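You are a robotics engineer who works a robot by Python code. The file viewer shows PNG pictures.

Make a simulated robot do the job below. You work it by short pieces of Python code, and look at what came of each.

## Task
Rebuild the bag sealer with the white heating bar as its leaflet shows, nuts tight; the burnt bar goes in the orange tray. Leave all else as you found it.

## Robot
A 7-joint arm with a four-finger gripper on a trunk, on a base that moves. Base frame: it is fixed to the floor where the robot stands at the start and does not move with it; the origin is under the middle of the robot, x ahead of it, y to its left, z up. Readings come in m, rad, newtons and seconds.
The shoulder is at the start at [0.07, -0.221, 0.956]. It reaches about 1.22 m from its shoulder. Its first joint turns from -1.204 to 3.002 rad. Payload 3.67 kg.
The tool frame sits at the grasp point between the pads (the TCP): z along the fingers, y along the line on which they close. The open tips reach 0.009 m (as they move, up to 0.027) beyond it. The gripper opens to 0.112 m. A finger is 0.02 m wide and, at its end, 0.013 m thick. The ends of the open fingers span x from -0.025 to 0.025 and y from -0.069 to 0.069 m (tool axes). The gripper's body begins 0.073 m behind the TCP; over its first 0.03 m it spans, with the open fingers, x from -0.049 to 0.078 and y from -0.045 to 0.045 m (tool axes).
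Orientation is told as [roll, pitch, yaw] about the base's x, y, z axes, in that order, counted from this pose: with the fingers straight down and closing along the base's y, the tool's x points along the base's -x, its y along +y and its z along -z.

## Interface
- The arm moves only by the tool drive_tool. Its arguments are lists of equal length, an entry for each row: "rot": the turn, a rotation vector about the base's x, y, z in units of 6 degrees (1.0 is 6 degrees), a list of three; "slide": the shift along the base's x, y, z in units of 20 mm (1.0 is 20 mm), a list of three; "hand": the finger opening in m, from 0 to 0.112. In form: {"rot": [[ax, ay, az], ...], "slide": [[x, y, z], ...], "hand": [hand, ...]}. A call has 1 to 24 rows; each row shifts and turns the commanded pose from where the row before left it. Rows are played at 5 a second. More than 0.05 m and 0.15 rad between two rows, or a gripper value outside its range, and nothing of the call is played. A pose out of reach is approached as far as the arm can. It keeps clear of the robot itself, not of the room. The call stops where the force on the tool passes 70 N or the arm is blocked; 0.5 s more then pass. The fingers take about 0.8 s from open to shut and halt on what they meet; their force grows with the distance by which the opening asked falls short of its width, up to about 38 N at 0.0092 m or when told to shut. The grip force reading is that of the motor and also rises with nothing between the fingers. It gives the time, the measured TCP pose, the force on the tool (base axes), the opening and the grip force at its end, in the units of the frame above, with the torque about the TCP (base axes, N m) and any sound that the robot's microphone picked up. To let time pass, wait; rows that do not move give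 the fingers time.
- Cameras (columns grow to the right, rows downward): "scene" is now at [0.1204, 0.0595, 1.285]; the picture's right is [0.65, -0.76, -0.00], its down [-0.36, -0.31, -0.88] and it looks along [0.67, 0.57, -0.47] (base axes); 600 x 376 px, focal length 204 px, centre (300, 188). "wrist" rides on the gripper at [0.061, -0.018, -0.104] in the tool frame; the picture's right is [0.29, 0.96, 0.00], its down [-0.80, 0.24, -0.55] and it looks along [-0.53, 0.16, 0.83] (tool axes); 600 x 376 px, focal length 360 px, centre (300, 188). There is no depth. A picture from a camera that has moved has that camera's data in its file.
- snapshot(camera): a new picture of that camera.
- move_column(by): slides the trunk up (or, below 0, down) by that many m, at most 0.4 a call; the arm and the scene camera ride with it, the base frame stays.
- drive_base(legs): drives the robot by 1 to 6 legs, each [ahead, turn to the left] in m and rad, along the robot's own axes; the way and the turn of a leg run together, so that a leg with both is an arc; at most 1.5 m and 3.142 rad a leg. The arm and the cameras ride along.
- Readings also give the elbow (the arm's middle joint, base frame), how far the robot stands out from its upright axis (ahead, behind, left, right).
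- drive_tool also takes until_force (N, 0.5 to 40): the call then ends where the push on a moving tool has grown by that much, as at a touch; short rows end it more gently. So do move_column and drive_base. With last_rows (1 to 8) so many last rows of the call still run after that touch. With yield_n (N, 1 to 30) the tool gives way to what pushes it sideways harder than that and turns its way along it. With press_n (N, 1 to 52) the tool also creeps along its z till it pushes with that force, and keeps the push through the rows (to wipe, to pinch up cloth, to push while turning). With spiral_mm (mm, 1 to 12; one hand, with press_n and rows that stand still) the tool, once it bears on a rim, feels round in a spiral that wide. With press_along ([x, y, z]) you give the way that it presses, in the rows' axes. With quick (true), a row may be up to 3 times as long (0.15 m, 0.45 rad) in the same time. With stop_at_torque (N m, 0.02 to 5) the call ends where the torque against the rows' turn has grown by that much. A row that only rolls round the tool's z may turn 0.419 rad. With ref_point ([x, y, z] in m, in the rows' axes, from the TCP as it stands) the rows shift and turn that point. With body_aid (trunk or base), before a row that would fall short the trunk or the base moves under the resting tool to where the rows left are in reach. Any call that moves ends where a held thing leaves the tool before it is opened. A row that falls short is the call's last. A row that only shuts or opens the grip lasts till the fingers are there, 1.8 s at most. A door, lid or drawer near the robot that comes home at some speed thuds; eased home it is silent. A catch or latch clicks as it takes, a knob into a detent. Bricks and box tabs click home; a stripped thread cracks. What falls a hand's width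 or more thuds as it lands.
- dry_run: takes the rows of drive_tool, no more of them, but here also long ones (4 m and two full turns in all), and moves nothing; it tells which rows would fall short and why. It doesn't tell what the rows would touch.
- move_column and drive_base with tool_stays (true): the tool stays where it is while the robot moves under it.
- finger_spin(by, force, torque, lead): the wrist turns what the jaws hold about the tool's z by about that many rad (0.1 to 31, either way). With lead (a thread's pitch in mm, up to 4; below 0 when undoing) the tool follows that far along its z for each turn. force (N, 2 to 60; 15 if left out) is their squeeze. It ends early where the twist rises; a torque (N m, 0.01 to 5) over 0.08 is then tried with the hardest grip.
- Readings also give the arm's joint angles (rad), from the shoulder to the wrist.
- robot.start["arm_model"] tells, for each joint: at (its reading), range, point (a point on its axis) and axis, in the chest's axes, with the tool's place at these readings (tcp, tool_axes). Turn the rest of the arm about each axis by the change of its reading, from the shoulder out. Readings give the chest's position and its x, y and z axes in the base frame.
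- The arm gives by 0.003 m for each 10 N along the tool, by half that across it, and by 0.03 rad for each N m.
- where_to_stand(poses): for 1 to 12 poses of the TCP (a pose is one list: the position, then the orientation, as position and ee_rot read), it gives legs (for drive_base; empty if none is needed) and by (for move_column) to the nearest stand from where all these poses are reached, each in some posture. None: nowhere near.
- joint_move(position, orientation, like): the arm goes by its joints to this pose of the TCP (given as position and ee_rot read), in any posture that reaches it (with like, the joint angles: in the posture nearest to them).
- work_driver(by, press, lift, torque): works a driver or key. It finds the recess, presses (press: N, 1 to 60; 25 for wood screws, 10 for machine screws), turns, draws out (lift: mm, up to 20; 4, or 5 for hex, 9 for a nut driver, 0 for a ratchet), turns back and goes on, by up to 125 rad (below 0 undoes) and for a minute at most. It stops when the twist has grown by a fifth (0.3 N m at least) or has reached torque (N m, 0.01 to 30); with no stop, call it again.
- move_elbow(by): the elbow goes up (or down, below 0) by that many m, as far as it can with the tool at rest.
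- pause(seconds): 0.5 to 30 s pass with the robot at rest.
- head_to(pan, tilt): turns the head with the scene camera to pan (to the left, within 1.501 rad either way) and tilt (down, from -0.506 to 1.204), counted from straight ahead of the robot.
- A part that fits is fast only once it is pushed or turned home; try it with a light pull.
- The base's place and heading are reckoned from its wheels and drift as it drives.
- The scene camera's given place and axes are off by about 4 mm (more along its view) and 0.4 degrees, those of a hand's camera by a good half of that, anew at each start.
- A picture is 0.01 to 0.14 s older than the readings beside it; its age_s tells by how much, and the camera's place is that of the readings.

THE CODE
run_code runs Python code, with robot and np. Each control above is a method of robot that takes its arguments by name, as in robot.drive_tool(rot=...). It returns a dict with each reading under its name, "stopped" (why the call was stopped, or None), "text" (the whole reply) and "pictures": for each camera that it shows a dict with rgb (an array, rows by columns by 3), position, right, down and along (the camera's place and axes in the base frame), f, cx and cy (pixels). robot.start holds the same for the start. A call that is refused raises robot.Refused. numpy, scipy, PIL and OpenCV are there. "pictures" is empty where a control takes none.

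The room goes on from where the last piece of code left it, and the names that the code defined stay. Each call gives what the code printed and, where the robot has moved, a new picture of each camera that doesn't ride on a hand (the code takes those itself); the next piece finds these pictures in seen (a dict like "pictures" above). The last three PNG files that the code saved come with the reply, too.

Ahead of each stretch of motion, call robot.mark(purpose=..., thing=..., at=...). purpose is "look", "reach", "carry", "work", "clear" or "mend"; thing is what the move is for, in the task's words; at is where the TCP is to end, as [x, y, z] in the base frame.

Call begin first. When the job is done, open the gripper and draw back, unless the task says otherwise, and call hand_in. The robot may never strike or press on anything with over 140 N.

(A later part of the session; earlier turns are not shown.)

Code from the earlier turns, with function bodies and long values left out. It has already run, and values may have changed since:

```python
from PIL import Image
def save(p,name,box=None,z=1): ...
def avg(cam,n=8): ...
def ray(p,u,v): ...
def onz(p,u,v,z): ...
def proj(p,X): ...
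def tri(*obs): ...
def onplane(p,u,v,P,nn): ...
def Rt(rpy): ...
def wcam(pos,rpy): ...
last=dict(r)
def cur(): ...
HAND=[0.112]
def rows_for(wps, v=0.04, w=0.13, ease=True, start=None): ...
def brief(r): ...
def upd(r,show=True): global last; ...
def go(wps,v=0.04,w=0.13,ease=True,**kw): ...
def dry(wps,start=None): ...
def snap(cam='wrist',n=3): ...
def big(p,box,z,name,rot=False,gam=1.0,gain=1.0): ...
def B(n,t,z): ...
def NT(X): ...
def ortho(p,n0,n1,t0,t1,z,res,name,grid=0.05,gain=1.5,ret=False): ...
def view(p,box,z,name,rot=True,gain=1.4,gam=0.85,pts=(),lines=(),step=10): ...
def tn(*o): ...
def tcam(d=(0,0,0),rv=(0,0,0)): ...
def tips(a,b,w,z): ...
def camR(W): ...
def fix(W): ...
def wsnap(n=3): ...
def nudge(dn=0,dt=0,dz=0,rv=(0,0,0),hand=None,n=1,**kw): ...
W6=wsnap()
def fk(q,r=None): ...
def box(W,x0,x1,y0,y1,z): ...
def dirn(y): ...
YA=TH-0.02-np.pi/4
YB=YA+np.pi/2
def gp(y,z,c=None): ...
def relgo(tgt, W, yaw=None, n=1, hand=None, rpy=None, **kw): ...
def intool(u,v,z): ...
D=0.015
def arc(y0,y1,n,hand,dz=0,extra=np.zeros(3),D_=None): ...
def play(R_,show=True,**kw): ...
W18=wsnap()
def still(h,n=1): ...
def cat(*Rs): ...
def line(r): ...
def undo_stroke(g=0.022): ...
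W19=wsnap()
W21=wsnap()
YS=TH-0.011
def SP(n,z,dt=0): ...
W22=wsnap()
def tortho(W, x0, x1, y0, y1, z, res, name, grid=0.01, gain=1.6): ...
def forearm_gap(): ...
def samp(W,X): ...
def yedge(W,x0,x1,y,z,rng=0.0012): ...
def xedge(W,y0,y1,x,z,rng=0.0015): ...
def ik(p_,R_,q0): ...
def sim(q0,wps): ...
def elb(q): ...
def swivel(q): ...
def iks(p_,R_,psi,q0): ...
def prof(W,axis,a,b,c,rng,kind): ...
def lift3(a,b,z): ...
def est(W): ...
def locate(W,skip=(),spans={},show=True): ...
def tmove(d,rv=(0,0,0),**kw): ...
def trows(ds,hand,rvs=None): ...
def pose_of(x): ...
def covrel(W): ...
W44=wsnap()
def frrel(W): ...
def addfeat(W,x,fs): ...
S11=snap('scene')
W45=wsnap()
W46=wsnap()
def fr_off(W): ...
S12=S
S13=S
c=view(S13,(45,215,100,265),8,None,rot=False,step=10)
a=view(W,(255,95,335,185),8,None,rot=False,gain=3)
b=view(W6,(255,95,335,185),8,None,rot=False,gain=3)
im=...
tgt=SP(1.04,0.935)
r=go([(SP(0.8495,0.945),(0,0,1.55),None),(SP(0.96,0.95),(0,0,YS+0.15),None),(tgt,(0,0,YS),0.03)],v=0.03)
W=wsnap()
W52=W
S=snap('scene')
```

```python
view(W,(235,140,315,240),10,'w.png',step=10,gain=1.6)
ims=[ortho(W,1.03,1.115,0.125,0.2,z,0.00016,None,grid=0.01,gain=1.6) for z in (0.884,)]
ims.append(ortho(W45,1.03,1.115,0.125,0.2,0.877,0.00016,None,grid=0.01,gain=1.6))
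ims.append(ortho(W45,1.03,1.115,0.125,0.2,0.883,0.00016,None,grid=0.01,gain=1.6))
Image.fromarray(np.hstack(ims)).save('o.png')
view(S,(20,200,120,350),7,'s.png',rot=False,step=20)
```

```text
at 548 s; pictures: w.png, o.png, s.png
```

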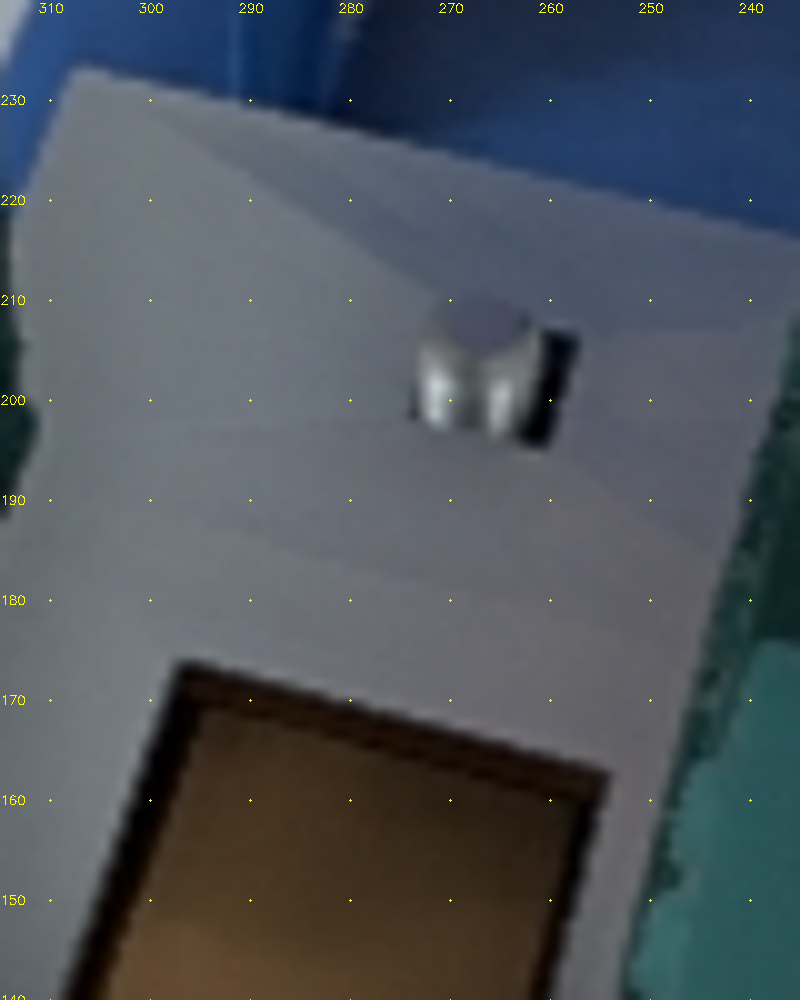

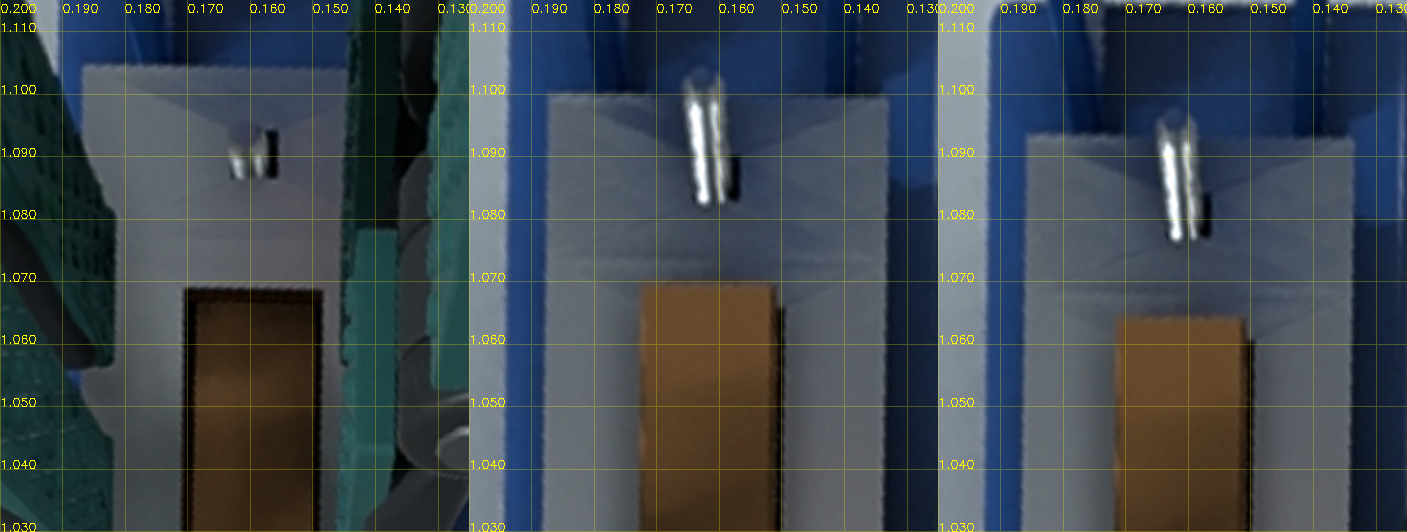

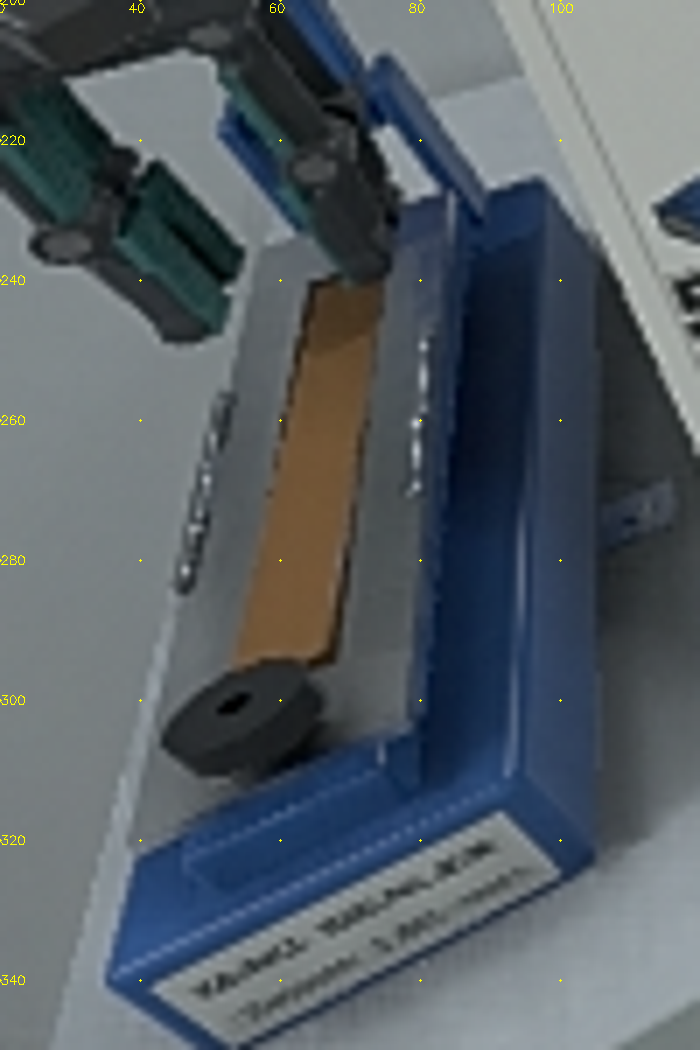

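```python
a=view(W45,(195,225,290,285),10,None,step=10,gain=1.6)
b=view(W22,(195,225,290,285),10,None,step=10,gain=1.6)
Image.fromarray(np.vstack([a,b])).save('a.png')
view(W44,(190,240,310,325),9,'b.png',step=10,gain=1.0)
a=view(W46,(250,40,360,140),8,None,step=10,gain=1.6);Image.fromarray(a).save('c.png')
```

```text
at 548 s; pictures: a.png, b.png, c.png
```

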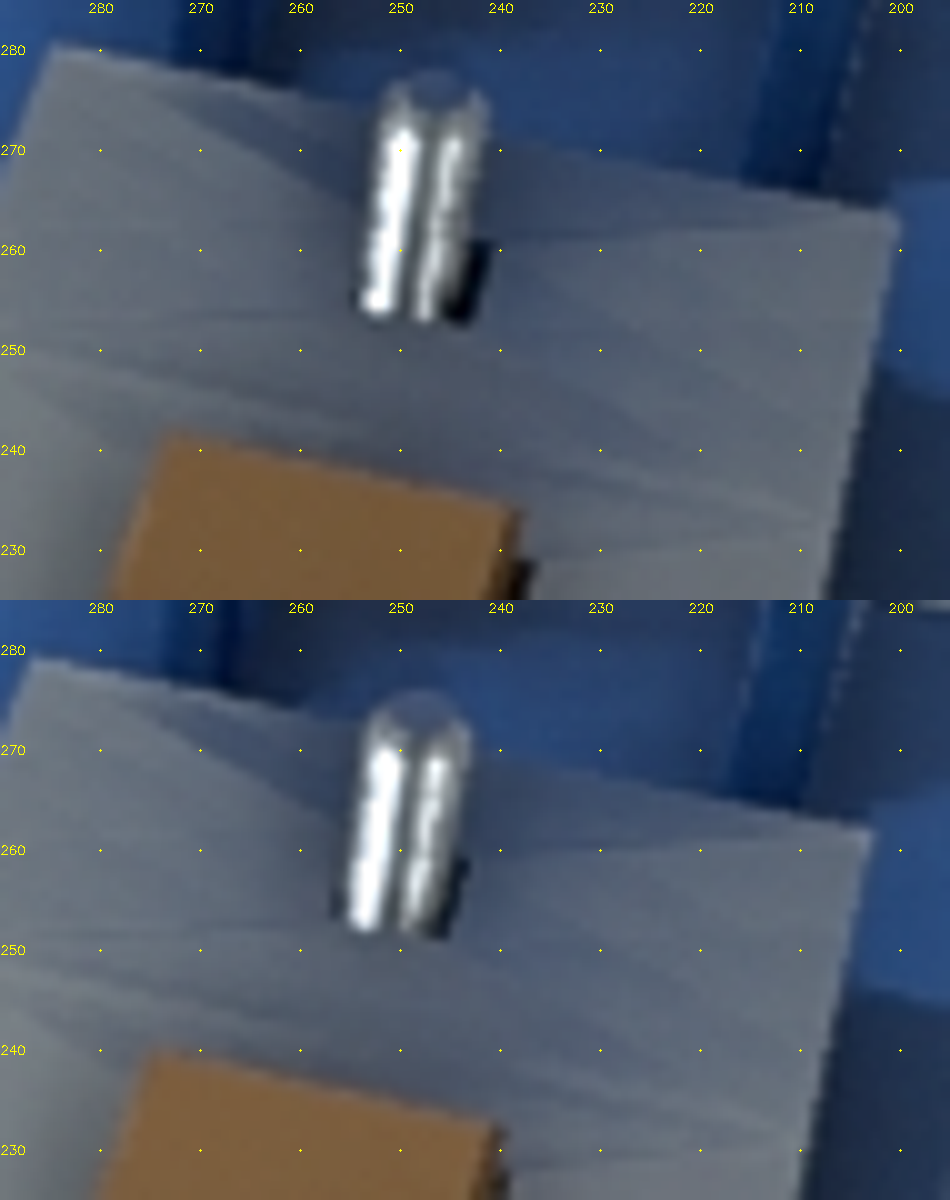

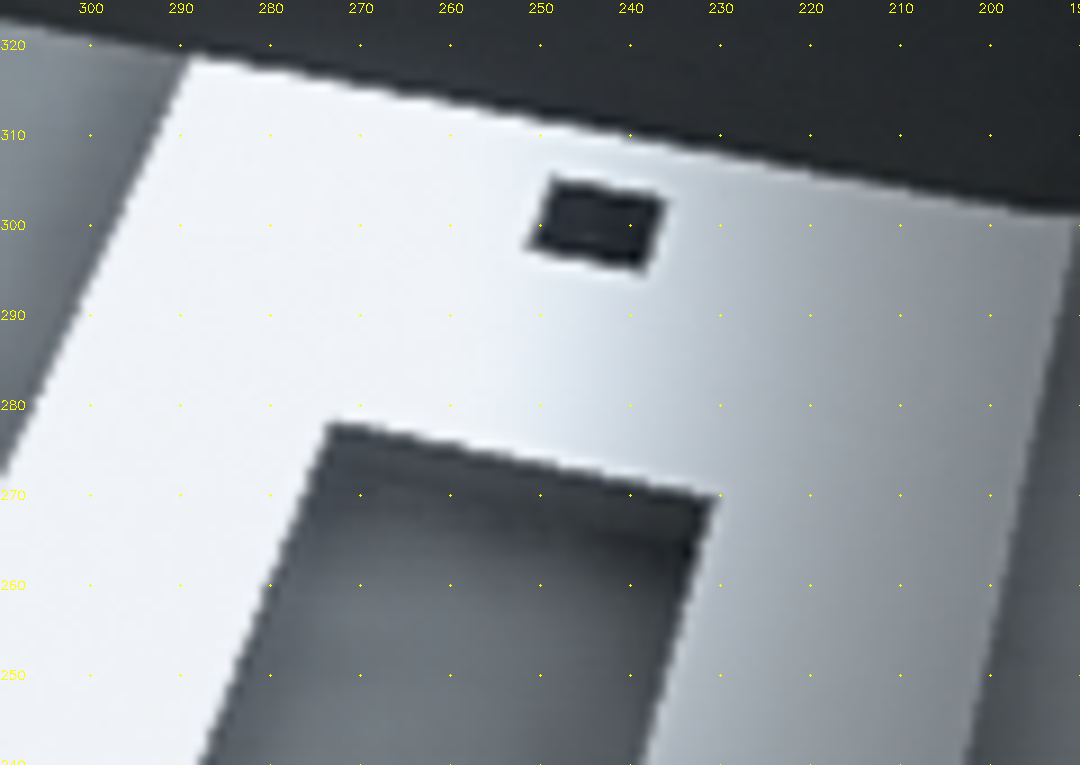

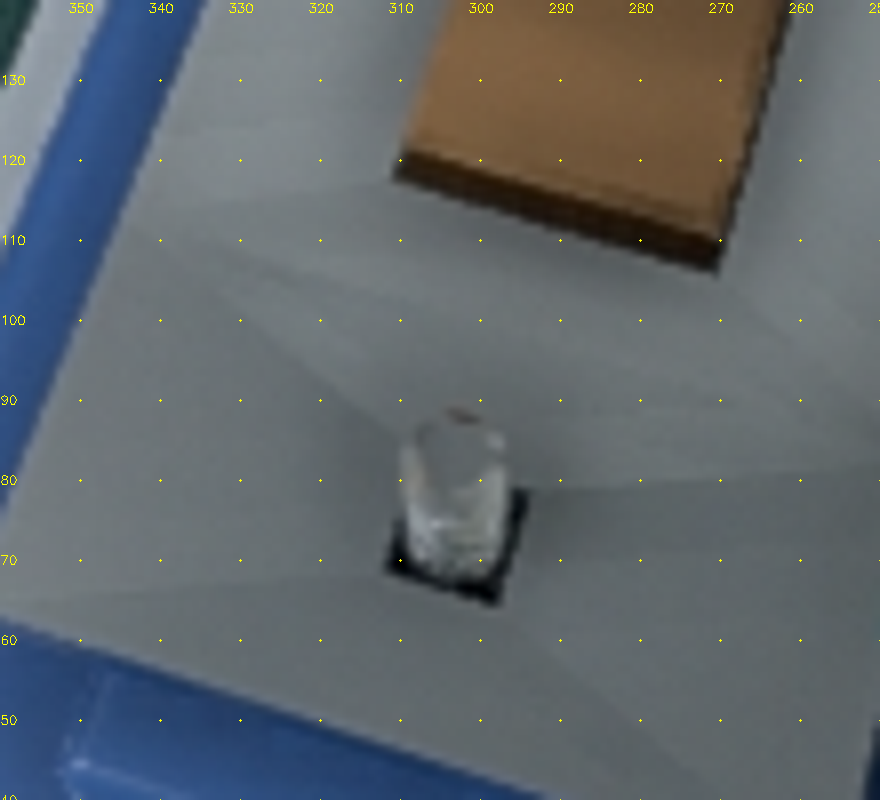

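```python
def o(W,u,v,z): return NT(onz(W,u,v,z))
for nm,w,st,h1,h2,h3,rl,cr in [('W45',W45,(246.4,275.2),(254.6,254.3),(243.3,252.3),(241.2,260.6),(284.5,280.7),[(273.3,242.0),(238.8,234.5)]),('W22',W22,(248.2,273.3),(256.8,253.2),(245.4,251.0),(243.2,259.2),(286.7,279.5),[(275.0,240.4),(240.7,232.7)])]:
    s=o(w,*st,0.8905);print(nm,'stud',s)
    for h in (h1,h2,h3,rl): print('  ',np.round((o(w,*h,0.877)-s)*1000,1))
    for h in cr: print('  crown',np.round((o(w,*h,0.883)-s)*1000,1))
print('  win',np.round((o(W45,236.5,228.8,0.877)-o(W45,246.4,275.2,0.8905))*1000,1))
s=o(W52,266.5,207.7,0.8905);print('now',s)
for z in (0.886,0.887,0.888):
    print(z,[np.round((o(W52,*h,z)-s)*1000,1)[:2].tolist() for h in [(274,198.3),(260.3,195),(257.2,206.5),(307.3,233.5)]],[np.round((o(W52,*h,z-0.0009)-s)*1000,1)[:2].tolist() for h in [(297.2,174),(254,162.7)]])
print('crown vis',[np.round((o(W52,*h,0.883)-s)*1000,1)[:2].tolist() for h in [(294.5,169.3),(256.3,159.7)]])
for z in (0.803,0.804):
    P=[onz(W44,*h,z) for h in [(251.5,297.4),(238.4,294.6),(236,302.8),(248.8,305.4),(273.6,278.4),(230.4,269.7)]]
    hc=np.mean(P[:4],0);print(z,np.linalg.norm(P[0]-P[1]),np.linalg.norm(P[2]-P[1]),np.linalg.norm(P[4]-P[5]),np.linalg.norm((P[4]+P[5])/2-hc),proj(W44,np.r_[P[5][:2],0.8]))
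```

```text
W45 stud [1.087  0.1614 0.8905]
   [ -4.4   2.5 -13.5]
   [ -4.2  -4.4 -13.5]
   [  3.   -4.3 -13.5]
   [ 13.1  25.9 -13.5]
  crown [-22.6  10.1  -7.5]
  crown [-22.7  -9.8  -7.5]
W22 stud [1.0881 0.1618 0.8905]
   [ -4.    2.8 -13.5]
   [ -3.8  -4.2 -13.5]
   [  3.3  -4.2 -13.5]
   [ 13.2  26.3 -13.5]
  crown [-22.5  10.1  -7.5]
  crown [-22.7  -9.9  -7.5]
  win [-21.3 -11.7 -13.5]
now [1.0889 0.1601 0.8905]
0.886 [[-3.6, 2.8], [-3.7, -4.5], [4.0, -4.5], [14.3, 26.2]] [[-20.6, 10.4], [-20.9, -11.6]]
0.887 [[-4.3, 2.6], [-4.4, -4.6], [3.2, -4.5], [13.4, 25.9]] [[-21.2, 10.2], [-21.5, -11.6]]
0.888 [[-5.0, 2.5], [-5.1, -4.6], [2.5, -4.6], [12.6, 25.6]] [[-21.8, 10.1], [-22.0, -11.7]]
crown vis [[-21.6, 8.7], [-21.6, -10.9]]
0.803 0.007195044699601812 0.006958557609483026 0.02248742289251393 0.021007923406856335 [231.306  265.3595]
0.804 0.007139006570500302 0.006904361344419916 0.022312281088699787 0.020844304586796147 [231.6187 263.8881]
at 548 s; pictures: none, as the robot has not moved
```

```python
tgt=SP(0.922,0.910)
robot.mark(purpose="mend",thing="brown cover",at=tgt.tolist())
r=go([(SP(0.94,0.93),(0,0,YS),0.0),(SP(0.925,0.918),(0,0,YS),0.0)],v=[0.03,0.012])
print(NT(r['position']),swivel(last['joint angles']))
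r=nudge(0,0,-0.012,n=10,until_force=2.5)
print(NT(r['position']))
W=wsnap();W53=W
view(W,(150,0,450,340),3,'w.png',step=50)
```

```text
{'stopped': None, 'time': 549.3, 'position': [0.8438, 0.4105, 0.9191], 'ee_rot': [0.002, -0.006, 0.269], 'force': [-0.5, 0.1, -1.7], 'ft_torque': [-0.01, 0.02, 0.0], 'grip_width': 0.0002, 'gripper_force': 31.2, 'joint angles': [2.719, -0.182, 0.344, 1.787, 0.019, -0.892, 0.592]}
  > joints allow a turn about the tool's z of: [0.349, -4.538]
[0.9241 0.1632 0.9191] -0.01859000217508017
{'stopped': "stopped in row 10: the force on the tool changed by as much as was asked; the commanded pose now lies on the row's line, as far along as the tool got", 'time': 552.0, 'position': [0.8448, 0.4096, 0.9096], 'ee_rot': [0.004, -0.006, 0.269], 'force': [-0.8, 0.0, 1.6], 'ft_torque': [0.01, 0.06, 0.01], 'grip_width': 0.0002, 'gripper_force': 30.7, 'joint angles': [2.707, -0.183, 0.34, 1.792, 0.019, -0.874, 0.592]}
  > joints allow a turn about the tool's z of: [0.349, -4.538]
  > stopped in row 10: the force on the tool changed by as much as was asked; the commanded pose now lies on the row's line, as far along as the tool got
[0.9248 0.162  0.9096]
tc [0.9247 0.1618 0.9089] [ 0.0035 -0.0045  0.2681]
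at 552 s; pictures: scene, w.png
```

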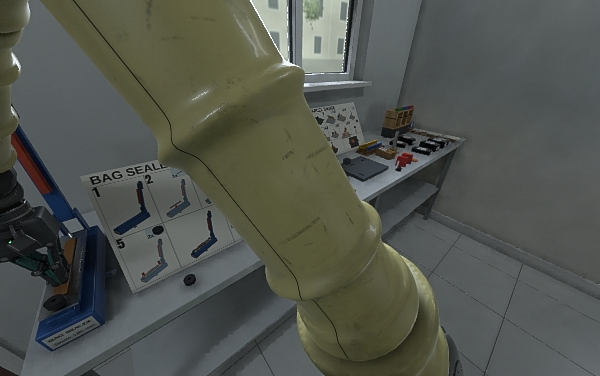

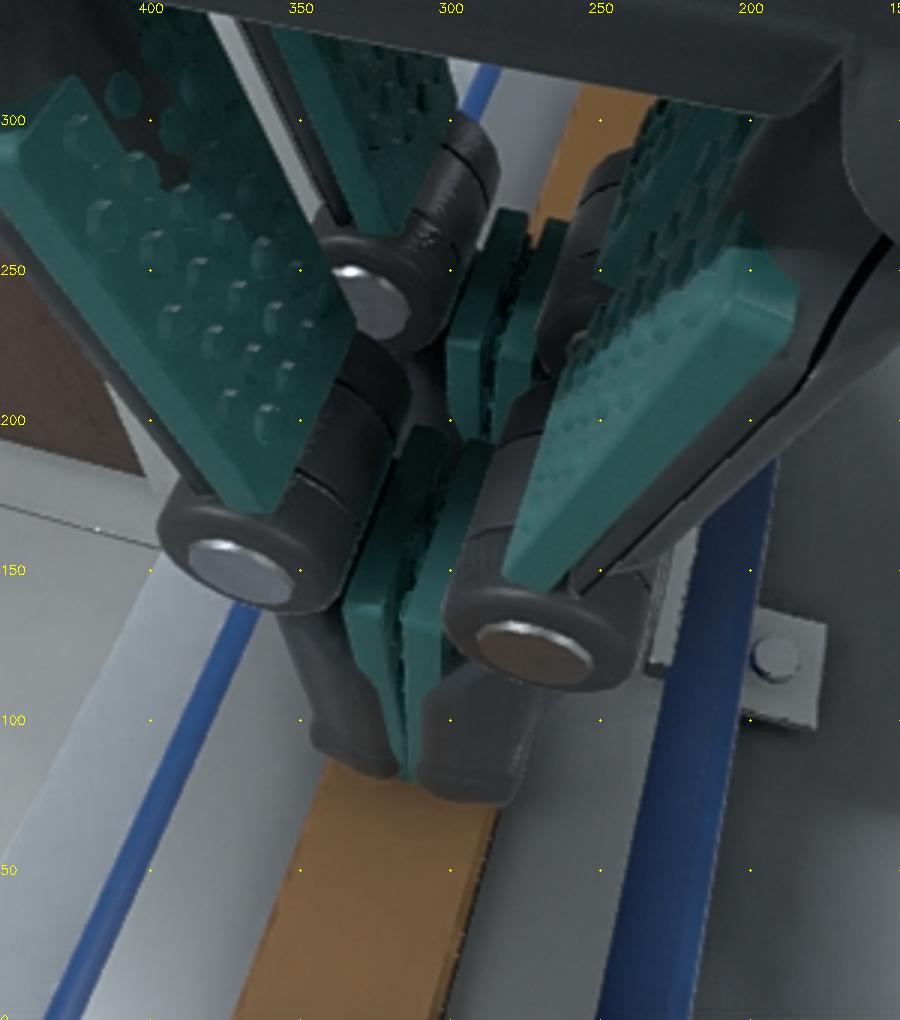

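```python
r=nudge(-0.0035,0.0008,0,n=7,press_n=4)
print(NT(r['position']))
W=wsnap();W54=W
Image.fromarray(np.hstack([view(w,(200,0,400,330),3,None,step=50) for w in (W53,W54)])).save('w.png')
S=snap('scene');S14=S
Image.fromarray(np.hstack([view(s,(45,215,100,265),8,None,rot=False,step=10) for s in (S11,S13,S14)])).save('s.png')
```

```text
{'stopped': None, 'time': 553.9, 'position': [0.8414, 0.4093, 0.9086], 'ee_rot': [0.002, -0.006, 0.269], 'force': [0.2, -0.7, 5.6], 'ft_torque': [-0.06, 0.12, -0.03], 'grip_width': 0.0002, 'gripper_force': 30.9, 'joint angles': [2.712, -0.187, 0.344, 1.799, 0.023, -0.871, 0.593]}
  > joints allow a turn about the tool's z of: [0.349, -4.538]
[0.9214 0.1627 0.9086]
tc [0.9211 0.1643 0.9085] [ 0.0013 -0.0058  0.2695]
at 554 s; pictures: scene, w.png, s.png
```

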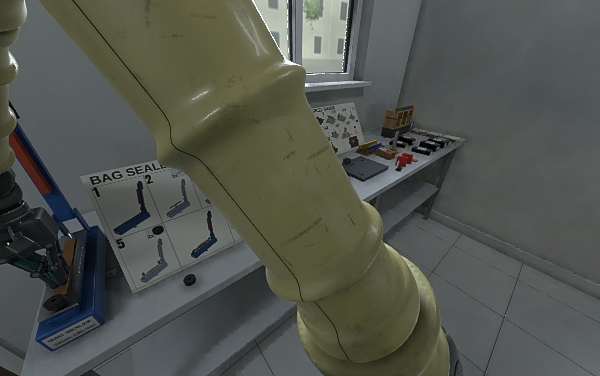

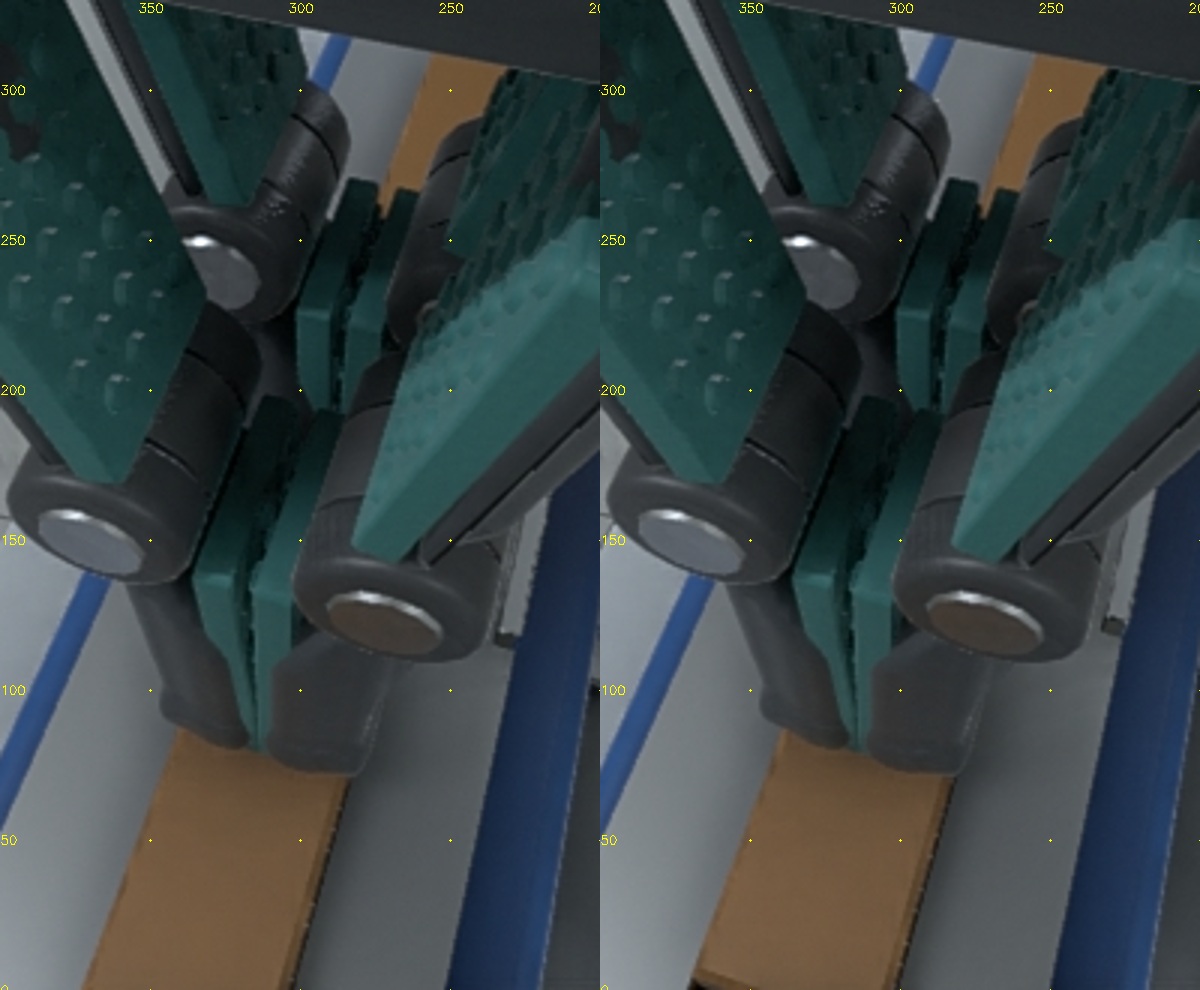

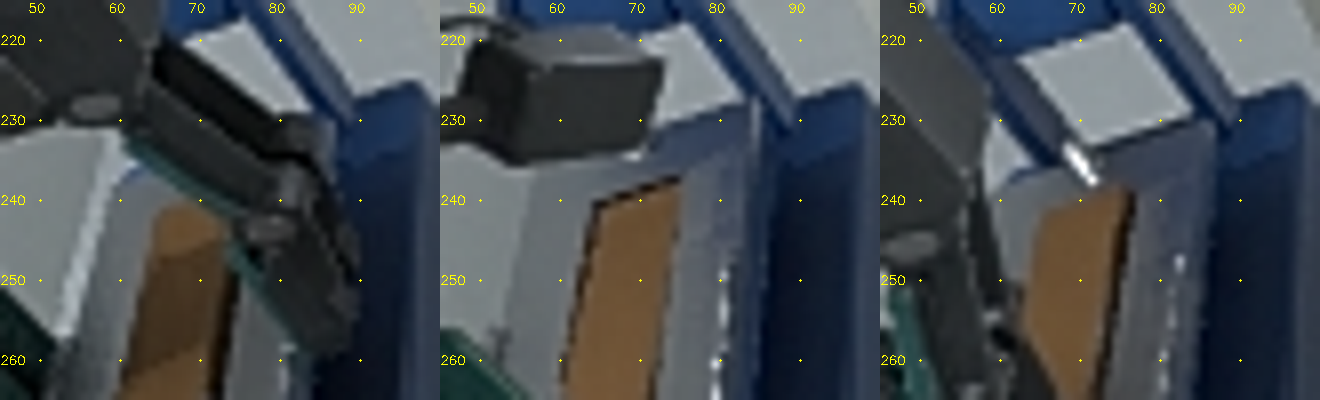

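```python
print([(j['range']) for j in robot.start['arm_model']['joints']] if 'joints' in robot.start['arm_model'] else robot.start['arm_model'])
wps=[(SP(0.915,0.95),(0,0,YS),0.02),(B(0.82,0.13,0.96),(0,0,0.276),0.04),(B(0.79,0.03,0.95),None,0.04),(B(0.7903,-0.047,0.90),None,0.04),(B(0.7903,-0.047,0.8355),None,0.04)]
dry(wps)
q=last['joint angles']
for p_,_,_ in wps:
    q=sim(q,[(p_,(0,0,0.276))]);print(np.round(q,3),round(swivel(q),3),np.round(elb(q),3))
view(W21,(0,0,600,376),2,'a.png',step=100)
```

```text
{'at': [2.76163, 0.09111, 0.01693, 1.65841, -0.10315, -1.10462, 0.02723], 'range': [[-1.15192, 2.96706], [-0.40143, 2.56563], [-2.56563, 2.56563], [0.03491, 2.51327], [-2.86234, 2.86234], [-2.00713, 2.00713], [-3.00197, 3.00197]], 'point': [[0.0698, -0.1359, 0.0001], [0.0698, -0.2212, 0.0002], [0.1274, -0.2353, 0.1445], [0.2958, -0.2678, 0.4676], [0.4494, -0.2672, 0.4312], [0.741, -0.2592, 0.2847], [0.741, -0.2592, 0.2297]], 'axis': [[0.0, -1.0, 0.0003], [0.9288, -0.0001, -0.3707], [0.3691, -0.0908, 0.9249], [0.0179, 0.9957, 0.0906], [0.8933, 0.0247, -0.4488], [0.0284, -0.9996, 0.0014], [0.0008, -0.0014, -1.0]], 'slides': [False, False, False, False, False, False, False], 'tcp': [0.7411, -0.2595, 0.0632], 'tool_axes': [[-1.0, -0.0011, -0.0008], [-0.0011, 1.0, -0.0014], [0.0008, -0.0014, -1.0]]}
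every row is in reach
[ 2.764 -0.169  0.355  1.782  0.023 -0.948  0.589] -0.021 [0.569 0.094 1.422]
[ 2.935 -0.135  0.412  2.009  0.049 -0.89   0.61 ] -0.043 [0.504 0.042 1.455]
[ 3.023 -0.03   0.32   2.198 -0.012 -0.822  0.54 ] 0.008 [ 0.493 -0.028  1.471]
[ 2.992  0.03   0.194  2.313 -0.092 -0.69   0.469] 0.06 [ 0.525 -0.052  1.469]
[ 2.877  0.003  0.184  2.353 -0.1   -0.531  0.474] 0.051 [ 0.57  -0.013  1.452]
at 554 s; pictures: scene, a.png
```

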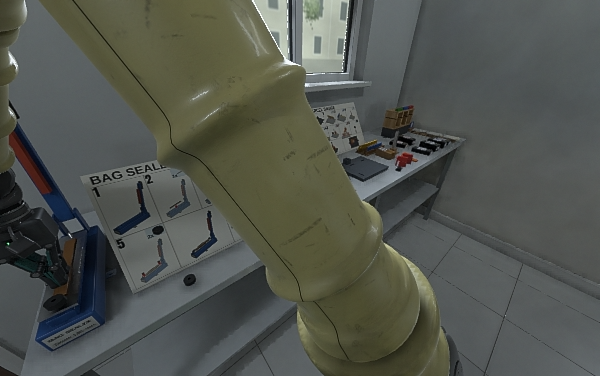

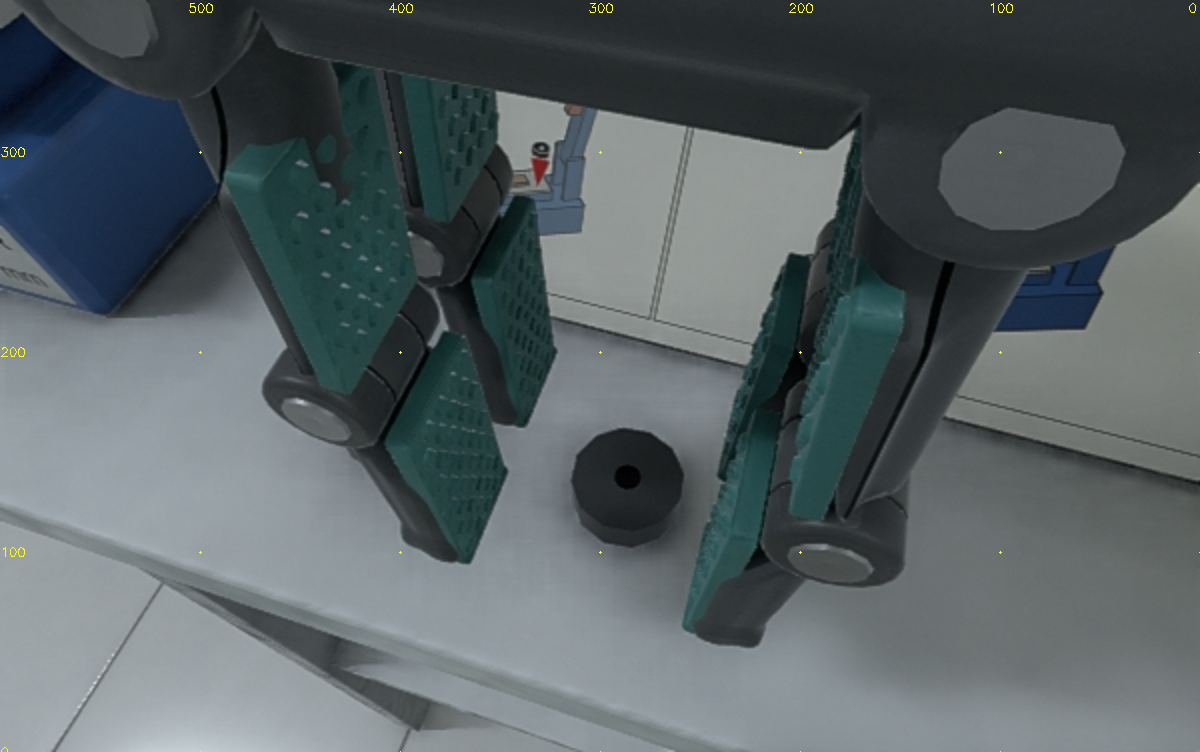

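```python
robot.mark(purpose="reach",thing="rear nut",at=B(0.7903,-0.047,0.8355).tolist())
wps=[(SP(0.915,0.95),(0,0,YS),0.02),(B(0.82,0.13,0.96),(0,0,0.276),0.04),(B(0.79,0.03,0.95),None,0.04),(B(0.7903,-0.045,0.90),None,0.04),(B(0.7903,-0.047,0.862),None,0.04)]
r=go(wps,v=[0.025,0.03,0.03,0.03,0.02])
print(NT(r['position']),swivel(last['joint angles']))
W=wsnap();W55=W
view(W,(200,60,380,240),5,'w.png',step=10,gain=2)
```

```text
{'stopped': None, 'time': 557.9, 'position': [0.7734, 0.1739, 0.8591], 'ee_rot': [0.0, 0.006, 0.277], 'force': [0.0, -0.1, -0.4], 'ft_torque': [0.0, -0.03, 0.0], 'grip_width': 0.0398, 'gripper_force': 0.1, 'joint angles': [2.882, 0.154, 0.271, 2.332, -0.36, -0.634, 0.735]}
  > joints allow a turn about the tool's z of: [1.92, -4.538]
[ 0.7914 -0.045   0.8591] 0.21910444588715378
tc [ 0.7912 -0.0453  0.8593] [-0.0006  0.006   0.2763]
at 558 s; pictures: scene, w.png
```

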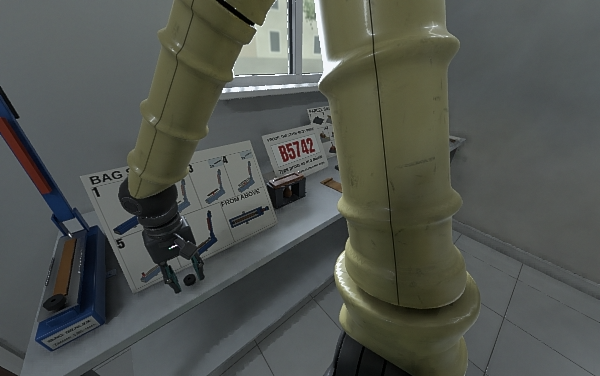

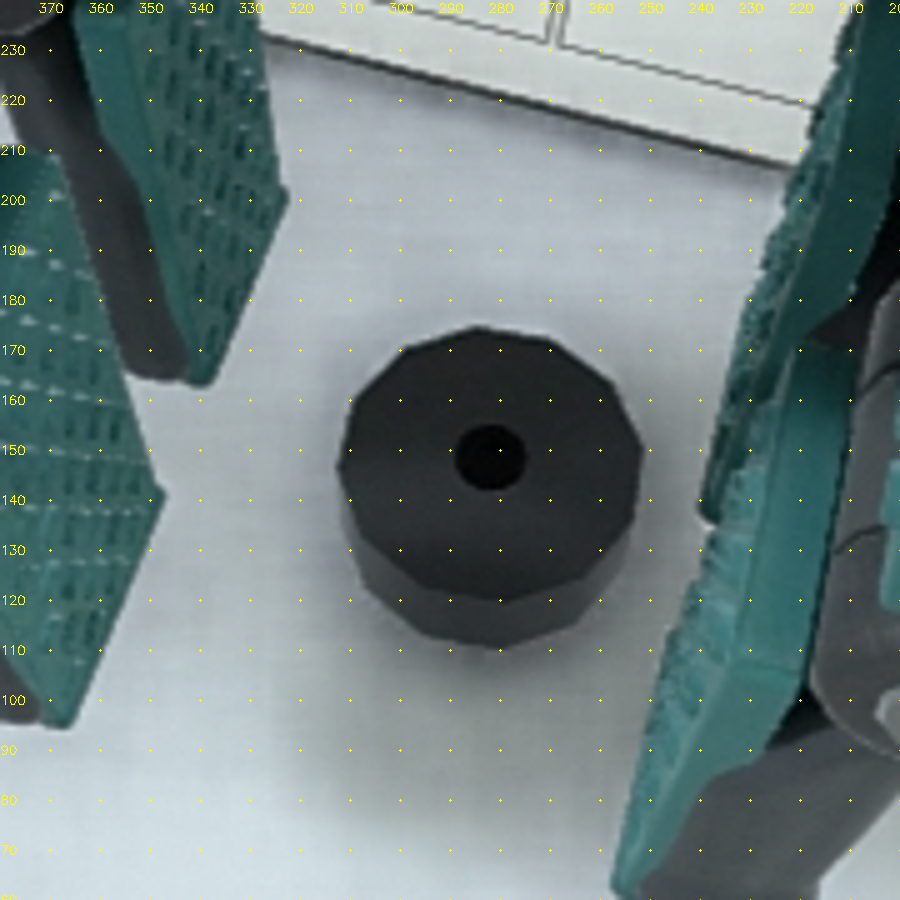

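```python
c=onz(W,282,148.6,0.8165);print(NT(c),intool(282,148.6,0.8593-0.8165))
tgt=c-D*dirn(0.276);tgt[2]=0.8355
r=relgo(tgt,W,yaw=0.276,n=4,hand=0.037)
W=wsnap();W56=W
tortho(W,-0.04,0.02,-0.03,0.03,W['tc'][2]-0.8165,0.0001,'t.png',grid=0.005,gain=2.2)
```

```text
[ 0.8043 -0.0473  0.8165] [-0.0134 -0.002   0.0428]
{'stopped': None, 'time': 559.2, 'position': [0.7704, 0.1692, 0.8369], 'ee_rot': [0.006, 0.003, 0.276], 'force': [-0.2, -0.8, -0.3], 'ft_torque': [0.01, -0.03, 0.02], 'grip_width': 0.0368, 'gripper_force': 0.1, 'joint angles': [2.852, 0.138, 0.255, 2.356, -0.372, -0.565, 0.737]}
  > joints allow a turn about the tool's z of: [1.92, -4.538]
tc [ 0.7885 -0.0493  0.8374] [0.006  0.0014 0.2755]
at 559 s; pictures: scene, t.png
```

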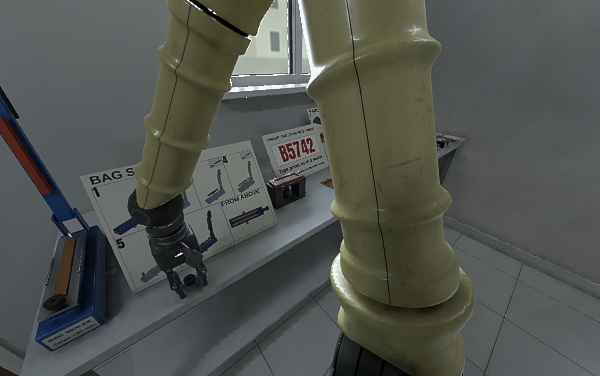

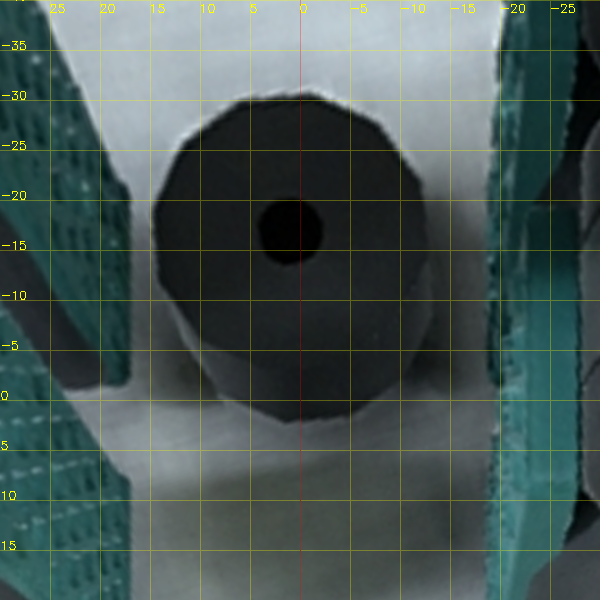

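```python
R_=dict(rot=[[0,0,0]]*3,slide=[(B(0.0015,0.0008,-0.0016)/0.02).tolist(),[0,0,0],[0,0,0]],hand=[0.037,0.037,0.022])
r=play(R_)
W=wsnap();W57=W
tortho(W,-0.04,0.02,-0.03,0.03,W['tc'][2]-0.8165,0.0001,'t.png',grid=0.005,gain=2.2)
print(NT(r['position']))
HP=gp(YB,0.94)
wps=[(B(0.79,-0.04,0.90),None,None),(B(0.795,0.05,0.955),None,None),(B(0.85,0.155,0.96),(0,0,0.45),None),(B(1.0,0.16,0.95),(0,0,YB),None),(HP,(0,0,YB),None)]
dry(wps+[(gp(YB,0.914),None,None),(gp(YS,0.914),(0,0,YS),None),(gp(YA,0.914),(0,0,YA),None)])
for k in ['W16','W17','W18','W19','W20']:
    w=globals()[k]; print(k,NT(w['tc']),w['rpy'],w['grip'] if 'grip' in w else None)
```

```text
{'stopped': None, 'time': 560.1, 'position': [0.7728, 0.1711, 0.8349], 'ee_rot': [0.002, -0.005, 0.275], 'force': [-0.4, -1.1, -0.3], 'ft_torque': [-0.02, -0.02, 0.02], 'grip_width': 0.0279, 'gripper_force': 19.9, 'joint angles': [2.848, 0.129, 0.253, 2.354, -0.374, -0.559, 0.74]}
  > mean force: [-0.11, 0.01, 0.07]
  > joints allow a turn about the tool's z of: [1.92, -4.538]
tc [ 0.7918 -0.0481  0.8355] [ 0.0012 -0.0044  0.2763]
[ 0.7901 -0.0476  0.8349]
every row is in reach
W16 [1.0749 0.1715 0.9105] [-0.001  0.006 -0.531] 0.0377
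W17 [1.0775 0.1719 0.9125] [ 0.005  0.005 -0.53 ] 0.0278
W18 [1.0769 0.1509 0.9131] [ 0.005 -0.001  1.045] 0.0278
W19 [1.0778 0.1511 0.934 ] [0.004 0.    1.043] 0.0281
W20 [ 0.7903 -0.0472  0.8314] [0.    0.004 0.276] 0.0281
at 560 s; pictures: scene, t.png
```

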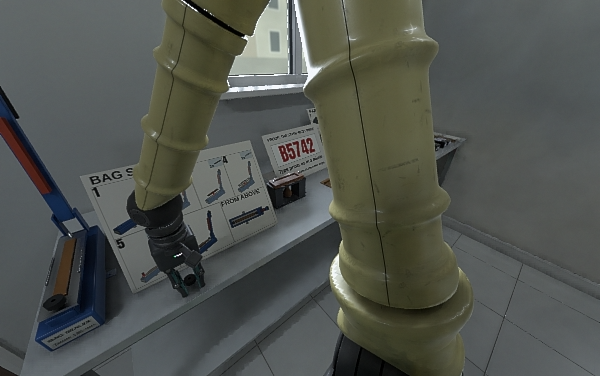

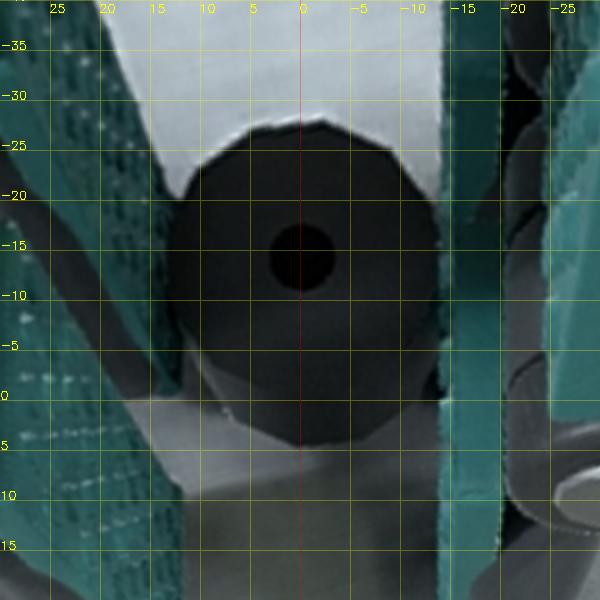

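```python
robot.mark(purpose="carry",thing="rear nut",at=gp(YB,0.916).tolist())
HP=gp(YB,0.938)-0.014*dirn(YB)
wps=[(B(0.79,-0.044,0.89),None,None),(B(0.795,0.05,0.955),None,None),(B(0.85,0.155,0.96),(0,0,0.45),None),(B(1.0,0.15,0.95),(0,0,YB),None),(HP,(0,0,YB),None)]
r=go(wps,v=[0.025,0.03,0.03,0.03,0.018])
print(NT(r['position']),swivel(last['joint angles']),forearm_gap())
W=wsnap();W58=W
view(W,(220,100,340,230),7,'w.png',step=10,gain=2)
```

```text
{'stopped': None, 'time': 564.9, 'position': [0.9866, 0.4294, 0.9364], 'ee_rot': [0.0, 0.003, 1.041], 'force': [1.4, -0.7, 0.0], 'ft_torque': [-0.02, -0.01, -0.02], 'grip_width': 0.0279, 'gripper_force': 19.8, 'joint angles': [2.414, 0.117, 0.574, 1.445, -0.497, -1.147, 0.056]}
  > joints allow a turn about the tool's z of: [2.094, -3.316]
[1.0666 0.1422 0.9364] 0.4630328145266704 0.11985450252028086
tc [1.0668 0.1411 0.9346] [-0.0015  0.004   1.0393]
at 565 s; pictures: scene, w.png
```

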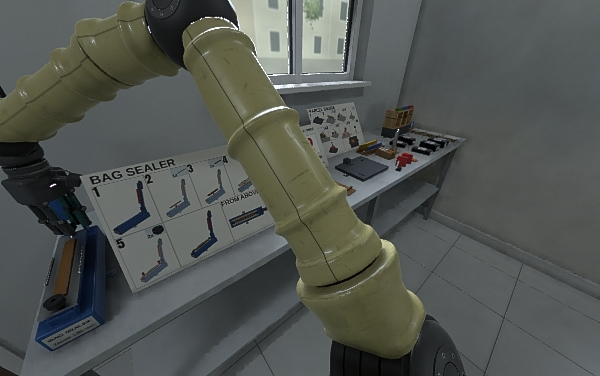

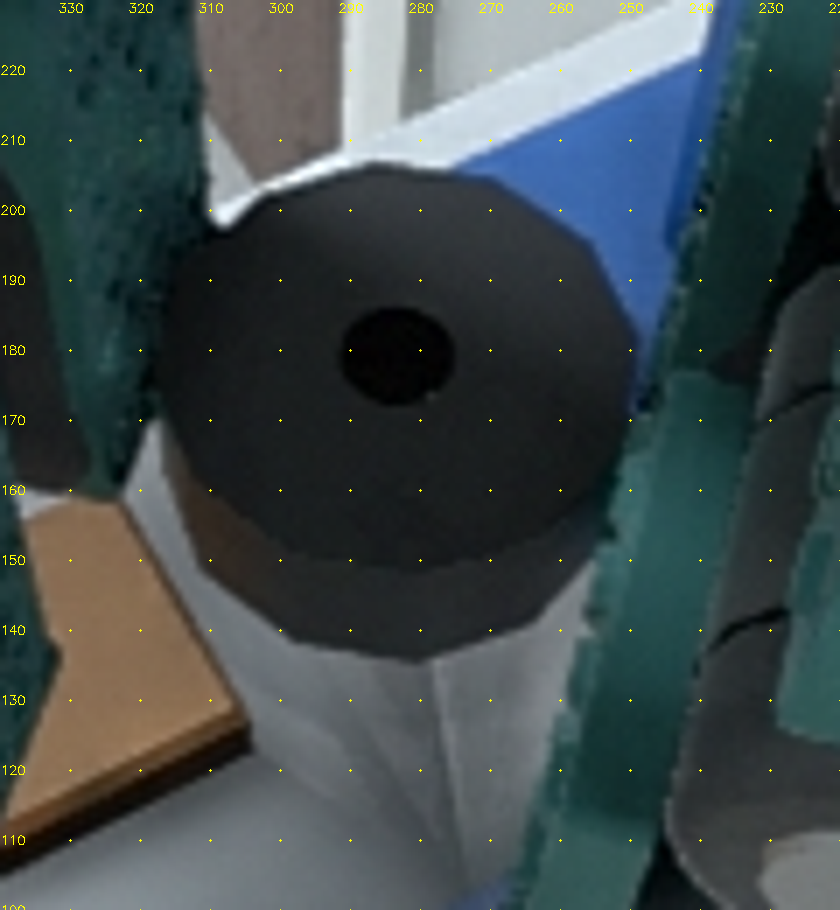

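```python
print(o(W,305.7,129.7,0.883),o(W,322.8,158.3,0.883))
nt_=intool(283.1,179.1,0.019);print(nt_)
tgt=gp(YB,0.9285)+0.0006*dirn(YB)
r=relgo(tgt,W,yaw=YB,n=4)
W=wsnap();W59=W
print(NT(tgt),NT(r['position']))
Image.fromarray(np.hstack([view(w,(230,70,350,220),5.5,None,step=10,gain=2) for w in (W59,W19)])).save('w.png')
```

```text
[1.0658 0.1495 0.883 ] [1.0659 0.1668 0.883 ]
[-0.0143 -0.0002  0.019 ]
{'stopped': None, 'time': 566.2, 'position': [0.9955, 0.4409, 0.9316], 'ee_rot': [-0.001, -0.002, 1.045], 'force': [0.5, 0.5, -0.9], 'ft_torque': [0.01, 0.03, -0.02], 'grip_width': 0.0279, 'gripper_force': 19.5, 'joint angles': [2.389, 0.103, 0.576, 1.407, -0.496, -1.15, 0.045]}
  > joints allow a turn about the tool's z of: [2.269, -3.316]
tc [1.077  0.1514 0.9301] [ 0.0023 -0.0025  1.0447]
[1.0776 0.151  0.9285] [1.0783 0.1508 0.9316]
at 566 s; pictures: scene, w.png
```

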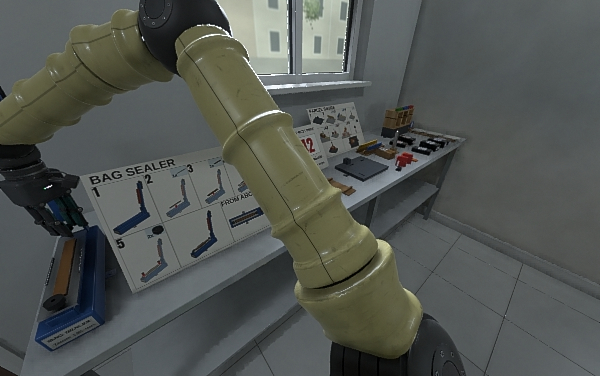

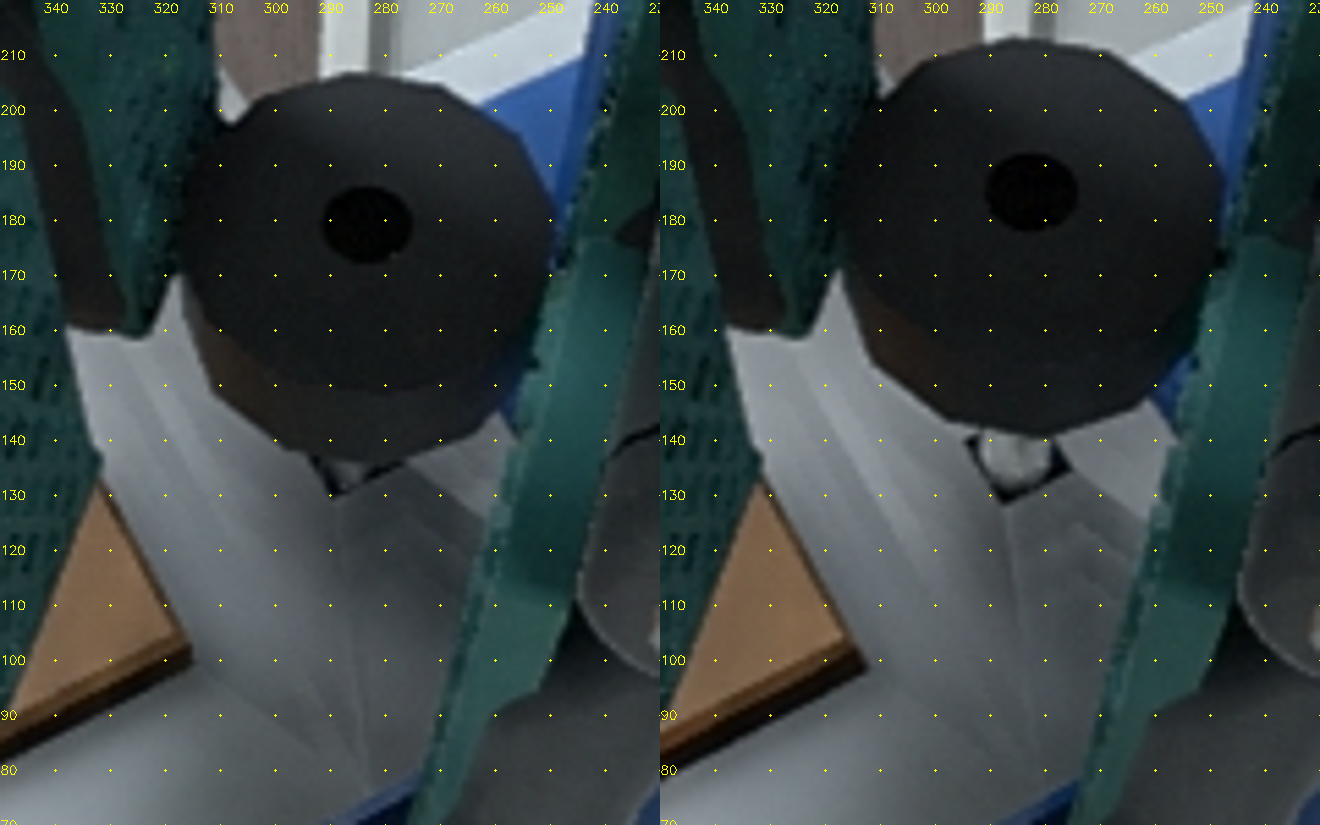

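```python
s_=intool(285.3,139.3,0.0535);print(s_,intool(284.5,137.8,0.057))
d=W['Rt']@np.array([s_[0]-nt_[0],s_[1]-nt_[1],0]);d=np.clip(NT(d),-0.001,0.001);print(d)
n=14
sl=[(B(d[0]/2,d[1]/2,-0.001)/0.02).tolist()]*2+[[0,0,-0.0011/0.02]]*(n-2)
r=play(dict(rot=[[0,0,0]]*n,slide=sl,hand=[0.022]*n),until_force=3)
print(NT(r['position']))
W=wsnap();W60=W
Image.fromarray(np.hstack([view(w,(230,70,350,220),5.5,None,step=10,gain=2) for w in (W60,W18)])).save('w.png')
```

```text
[-0.0137 -0.0007  0.0535] [-0.0147 -0.001   0.057 ]
[-0.0001 -0.0008 -0.    ]
{'stopped': "stopped in row 13: the force on the tool changed by as much as was asked; the commanded pose now lies on the row's line, as far along as the tool got", 'time': 569.3, 'position': [0.9957, 0.4405, 0.918], 'ee_rot': [0.006, -0.001, 1.045], 'force': [-2.9, 2.2, -0.9], 'ft_torque': [0.04, 0.15, 0.06], 'grip_width': 0.0275, 'gripper_force': 19.7, 'joint angles': [2.379, 0.103, 0.571, 1.415, -0.497, -1.133, 0.044]}
  > joints allow a turn about the tool's z of: [2.094, -3.316]
  > stopped in row 13: the force on the tool changed by as much as was asked; the commanded pose now lies on the row's line, as far along as the tool got
[1.0784 0.1503 0.918 ]
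tc [1.0777 0.151  0.9186] [0.0069 0.0015 1.0464]
at 569 s; pictures: scene, w.png
```

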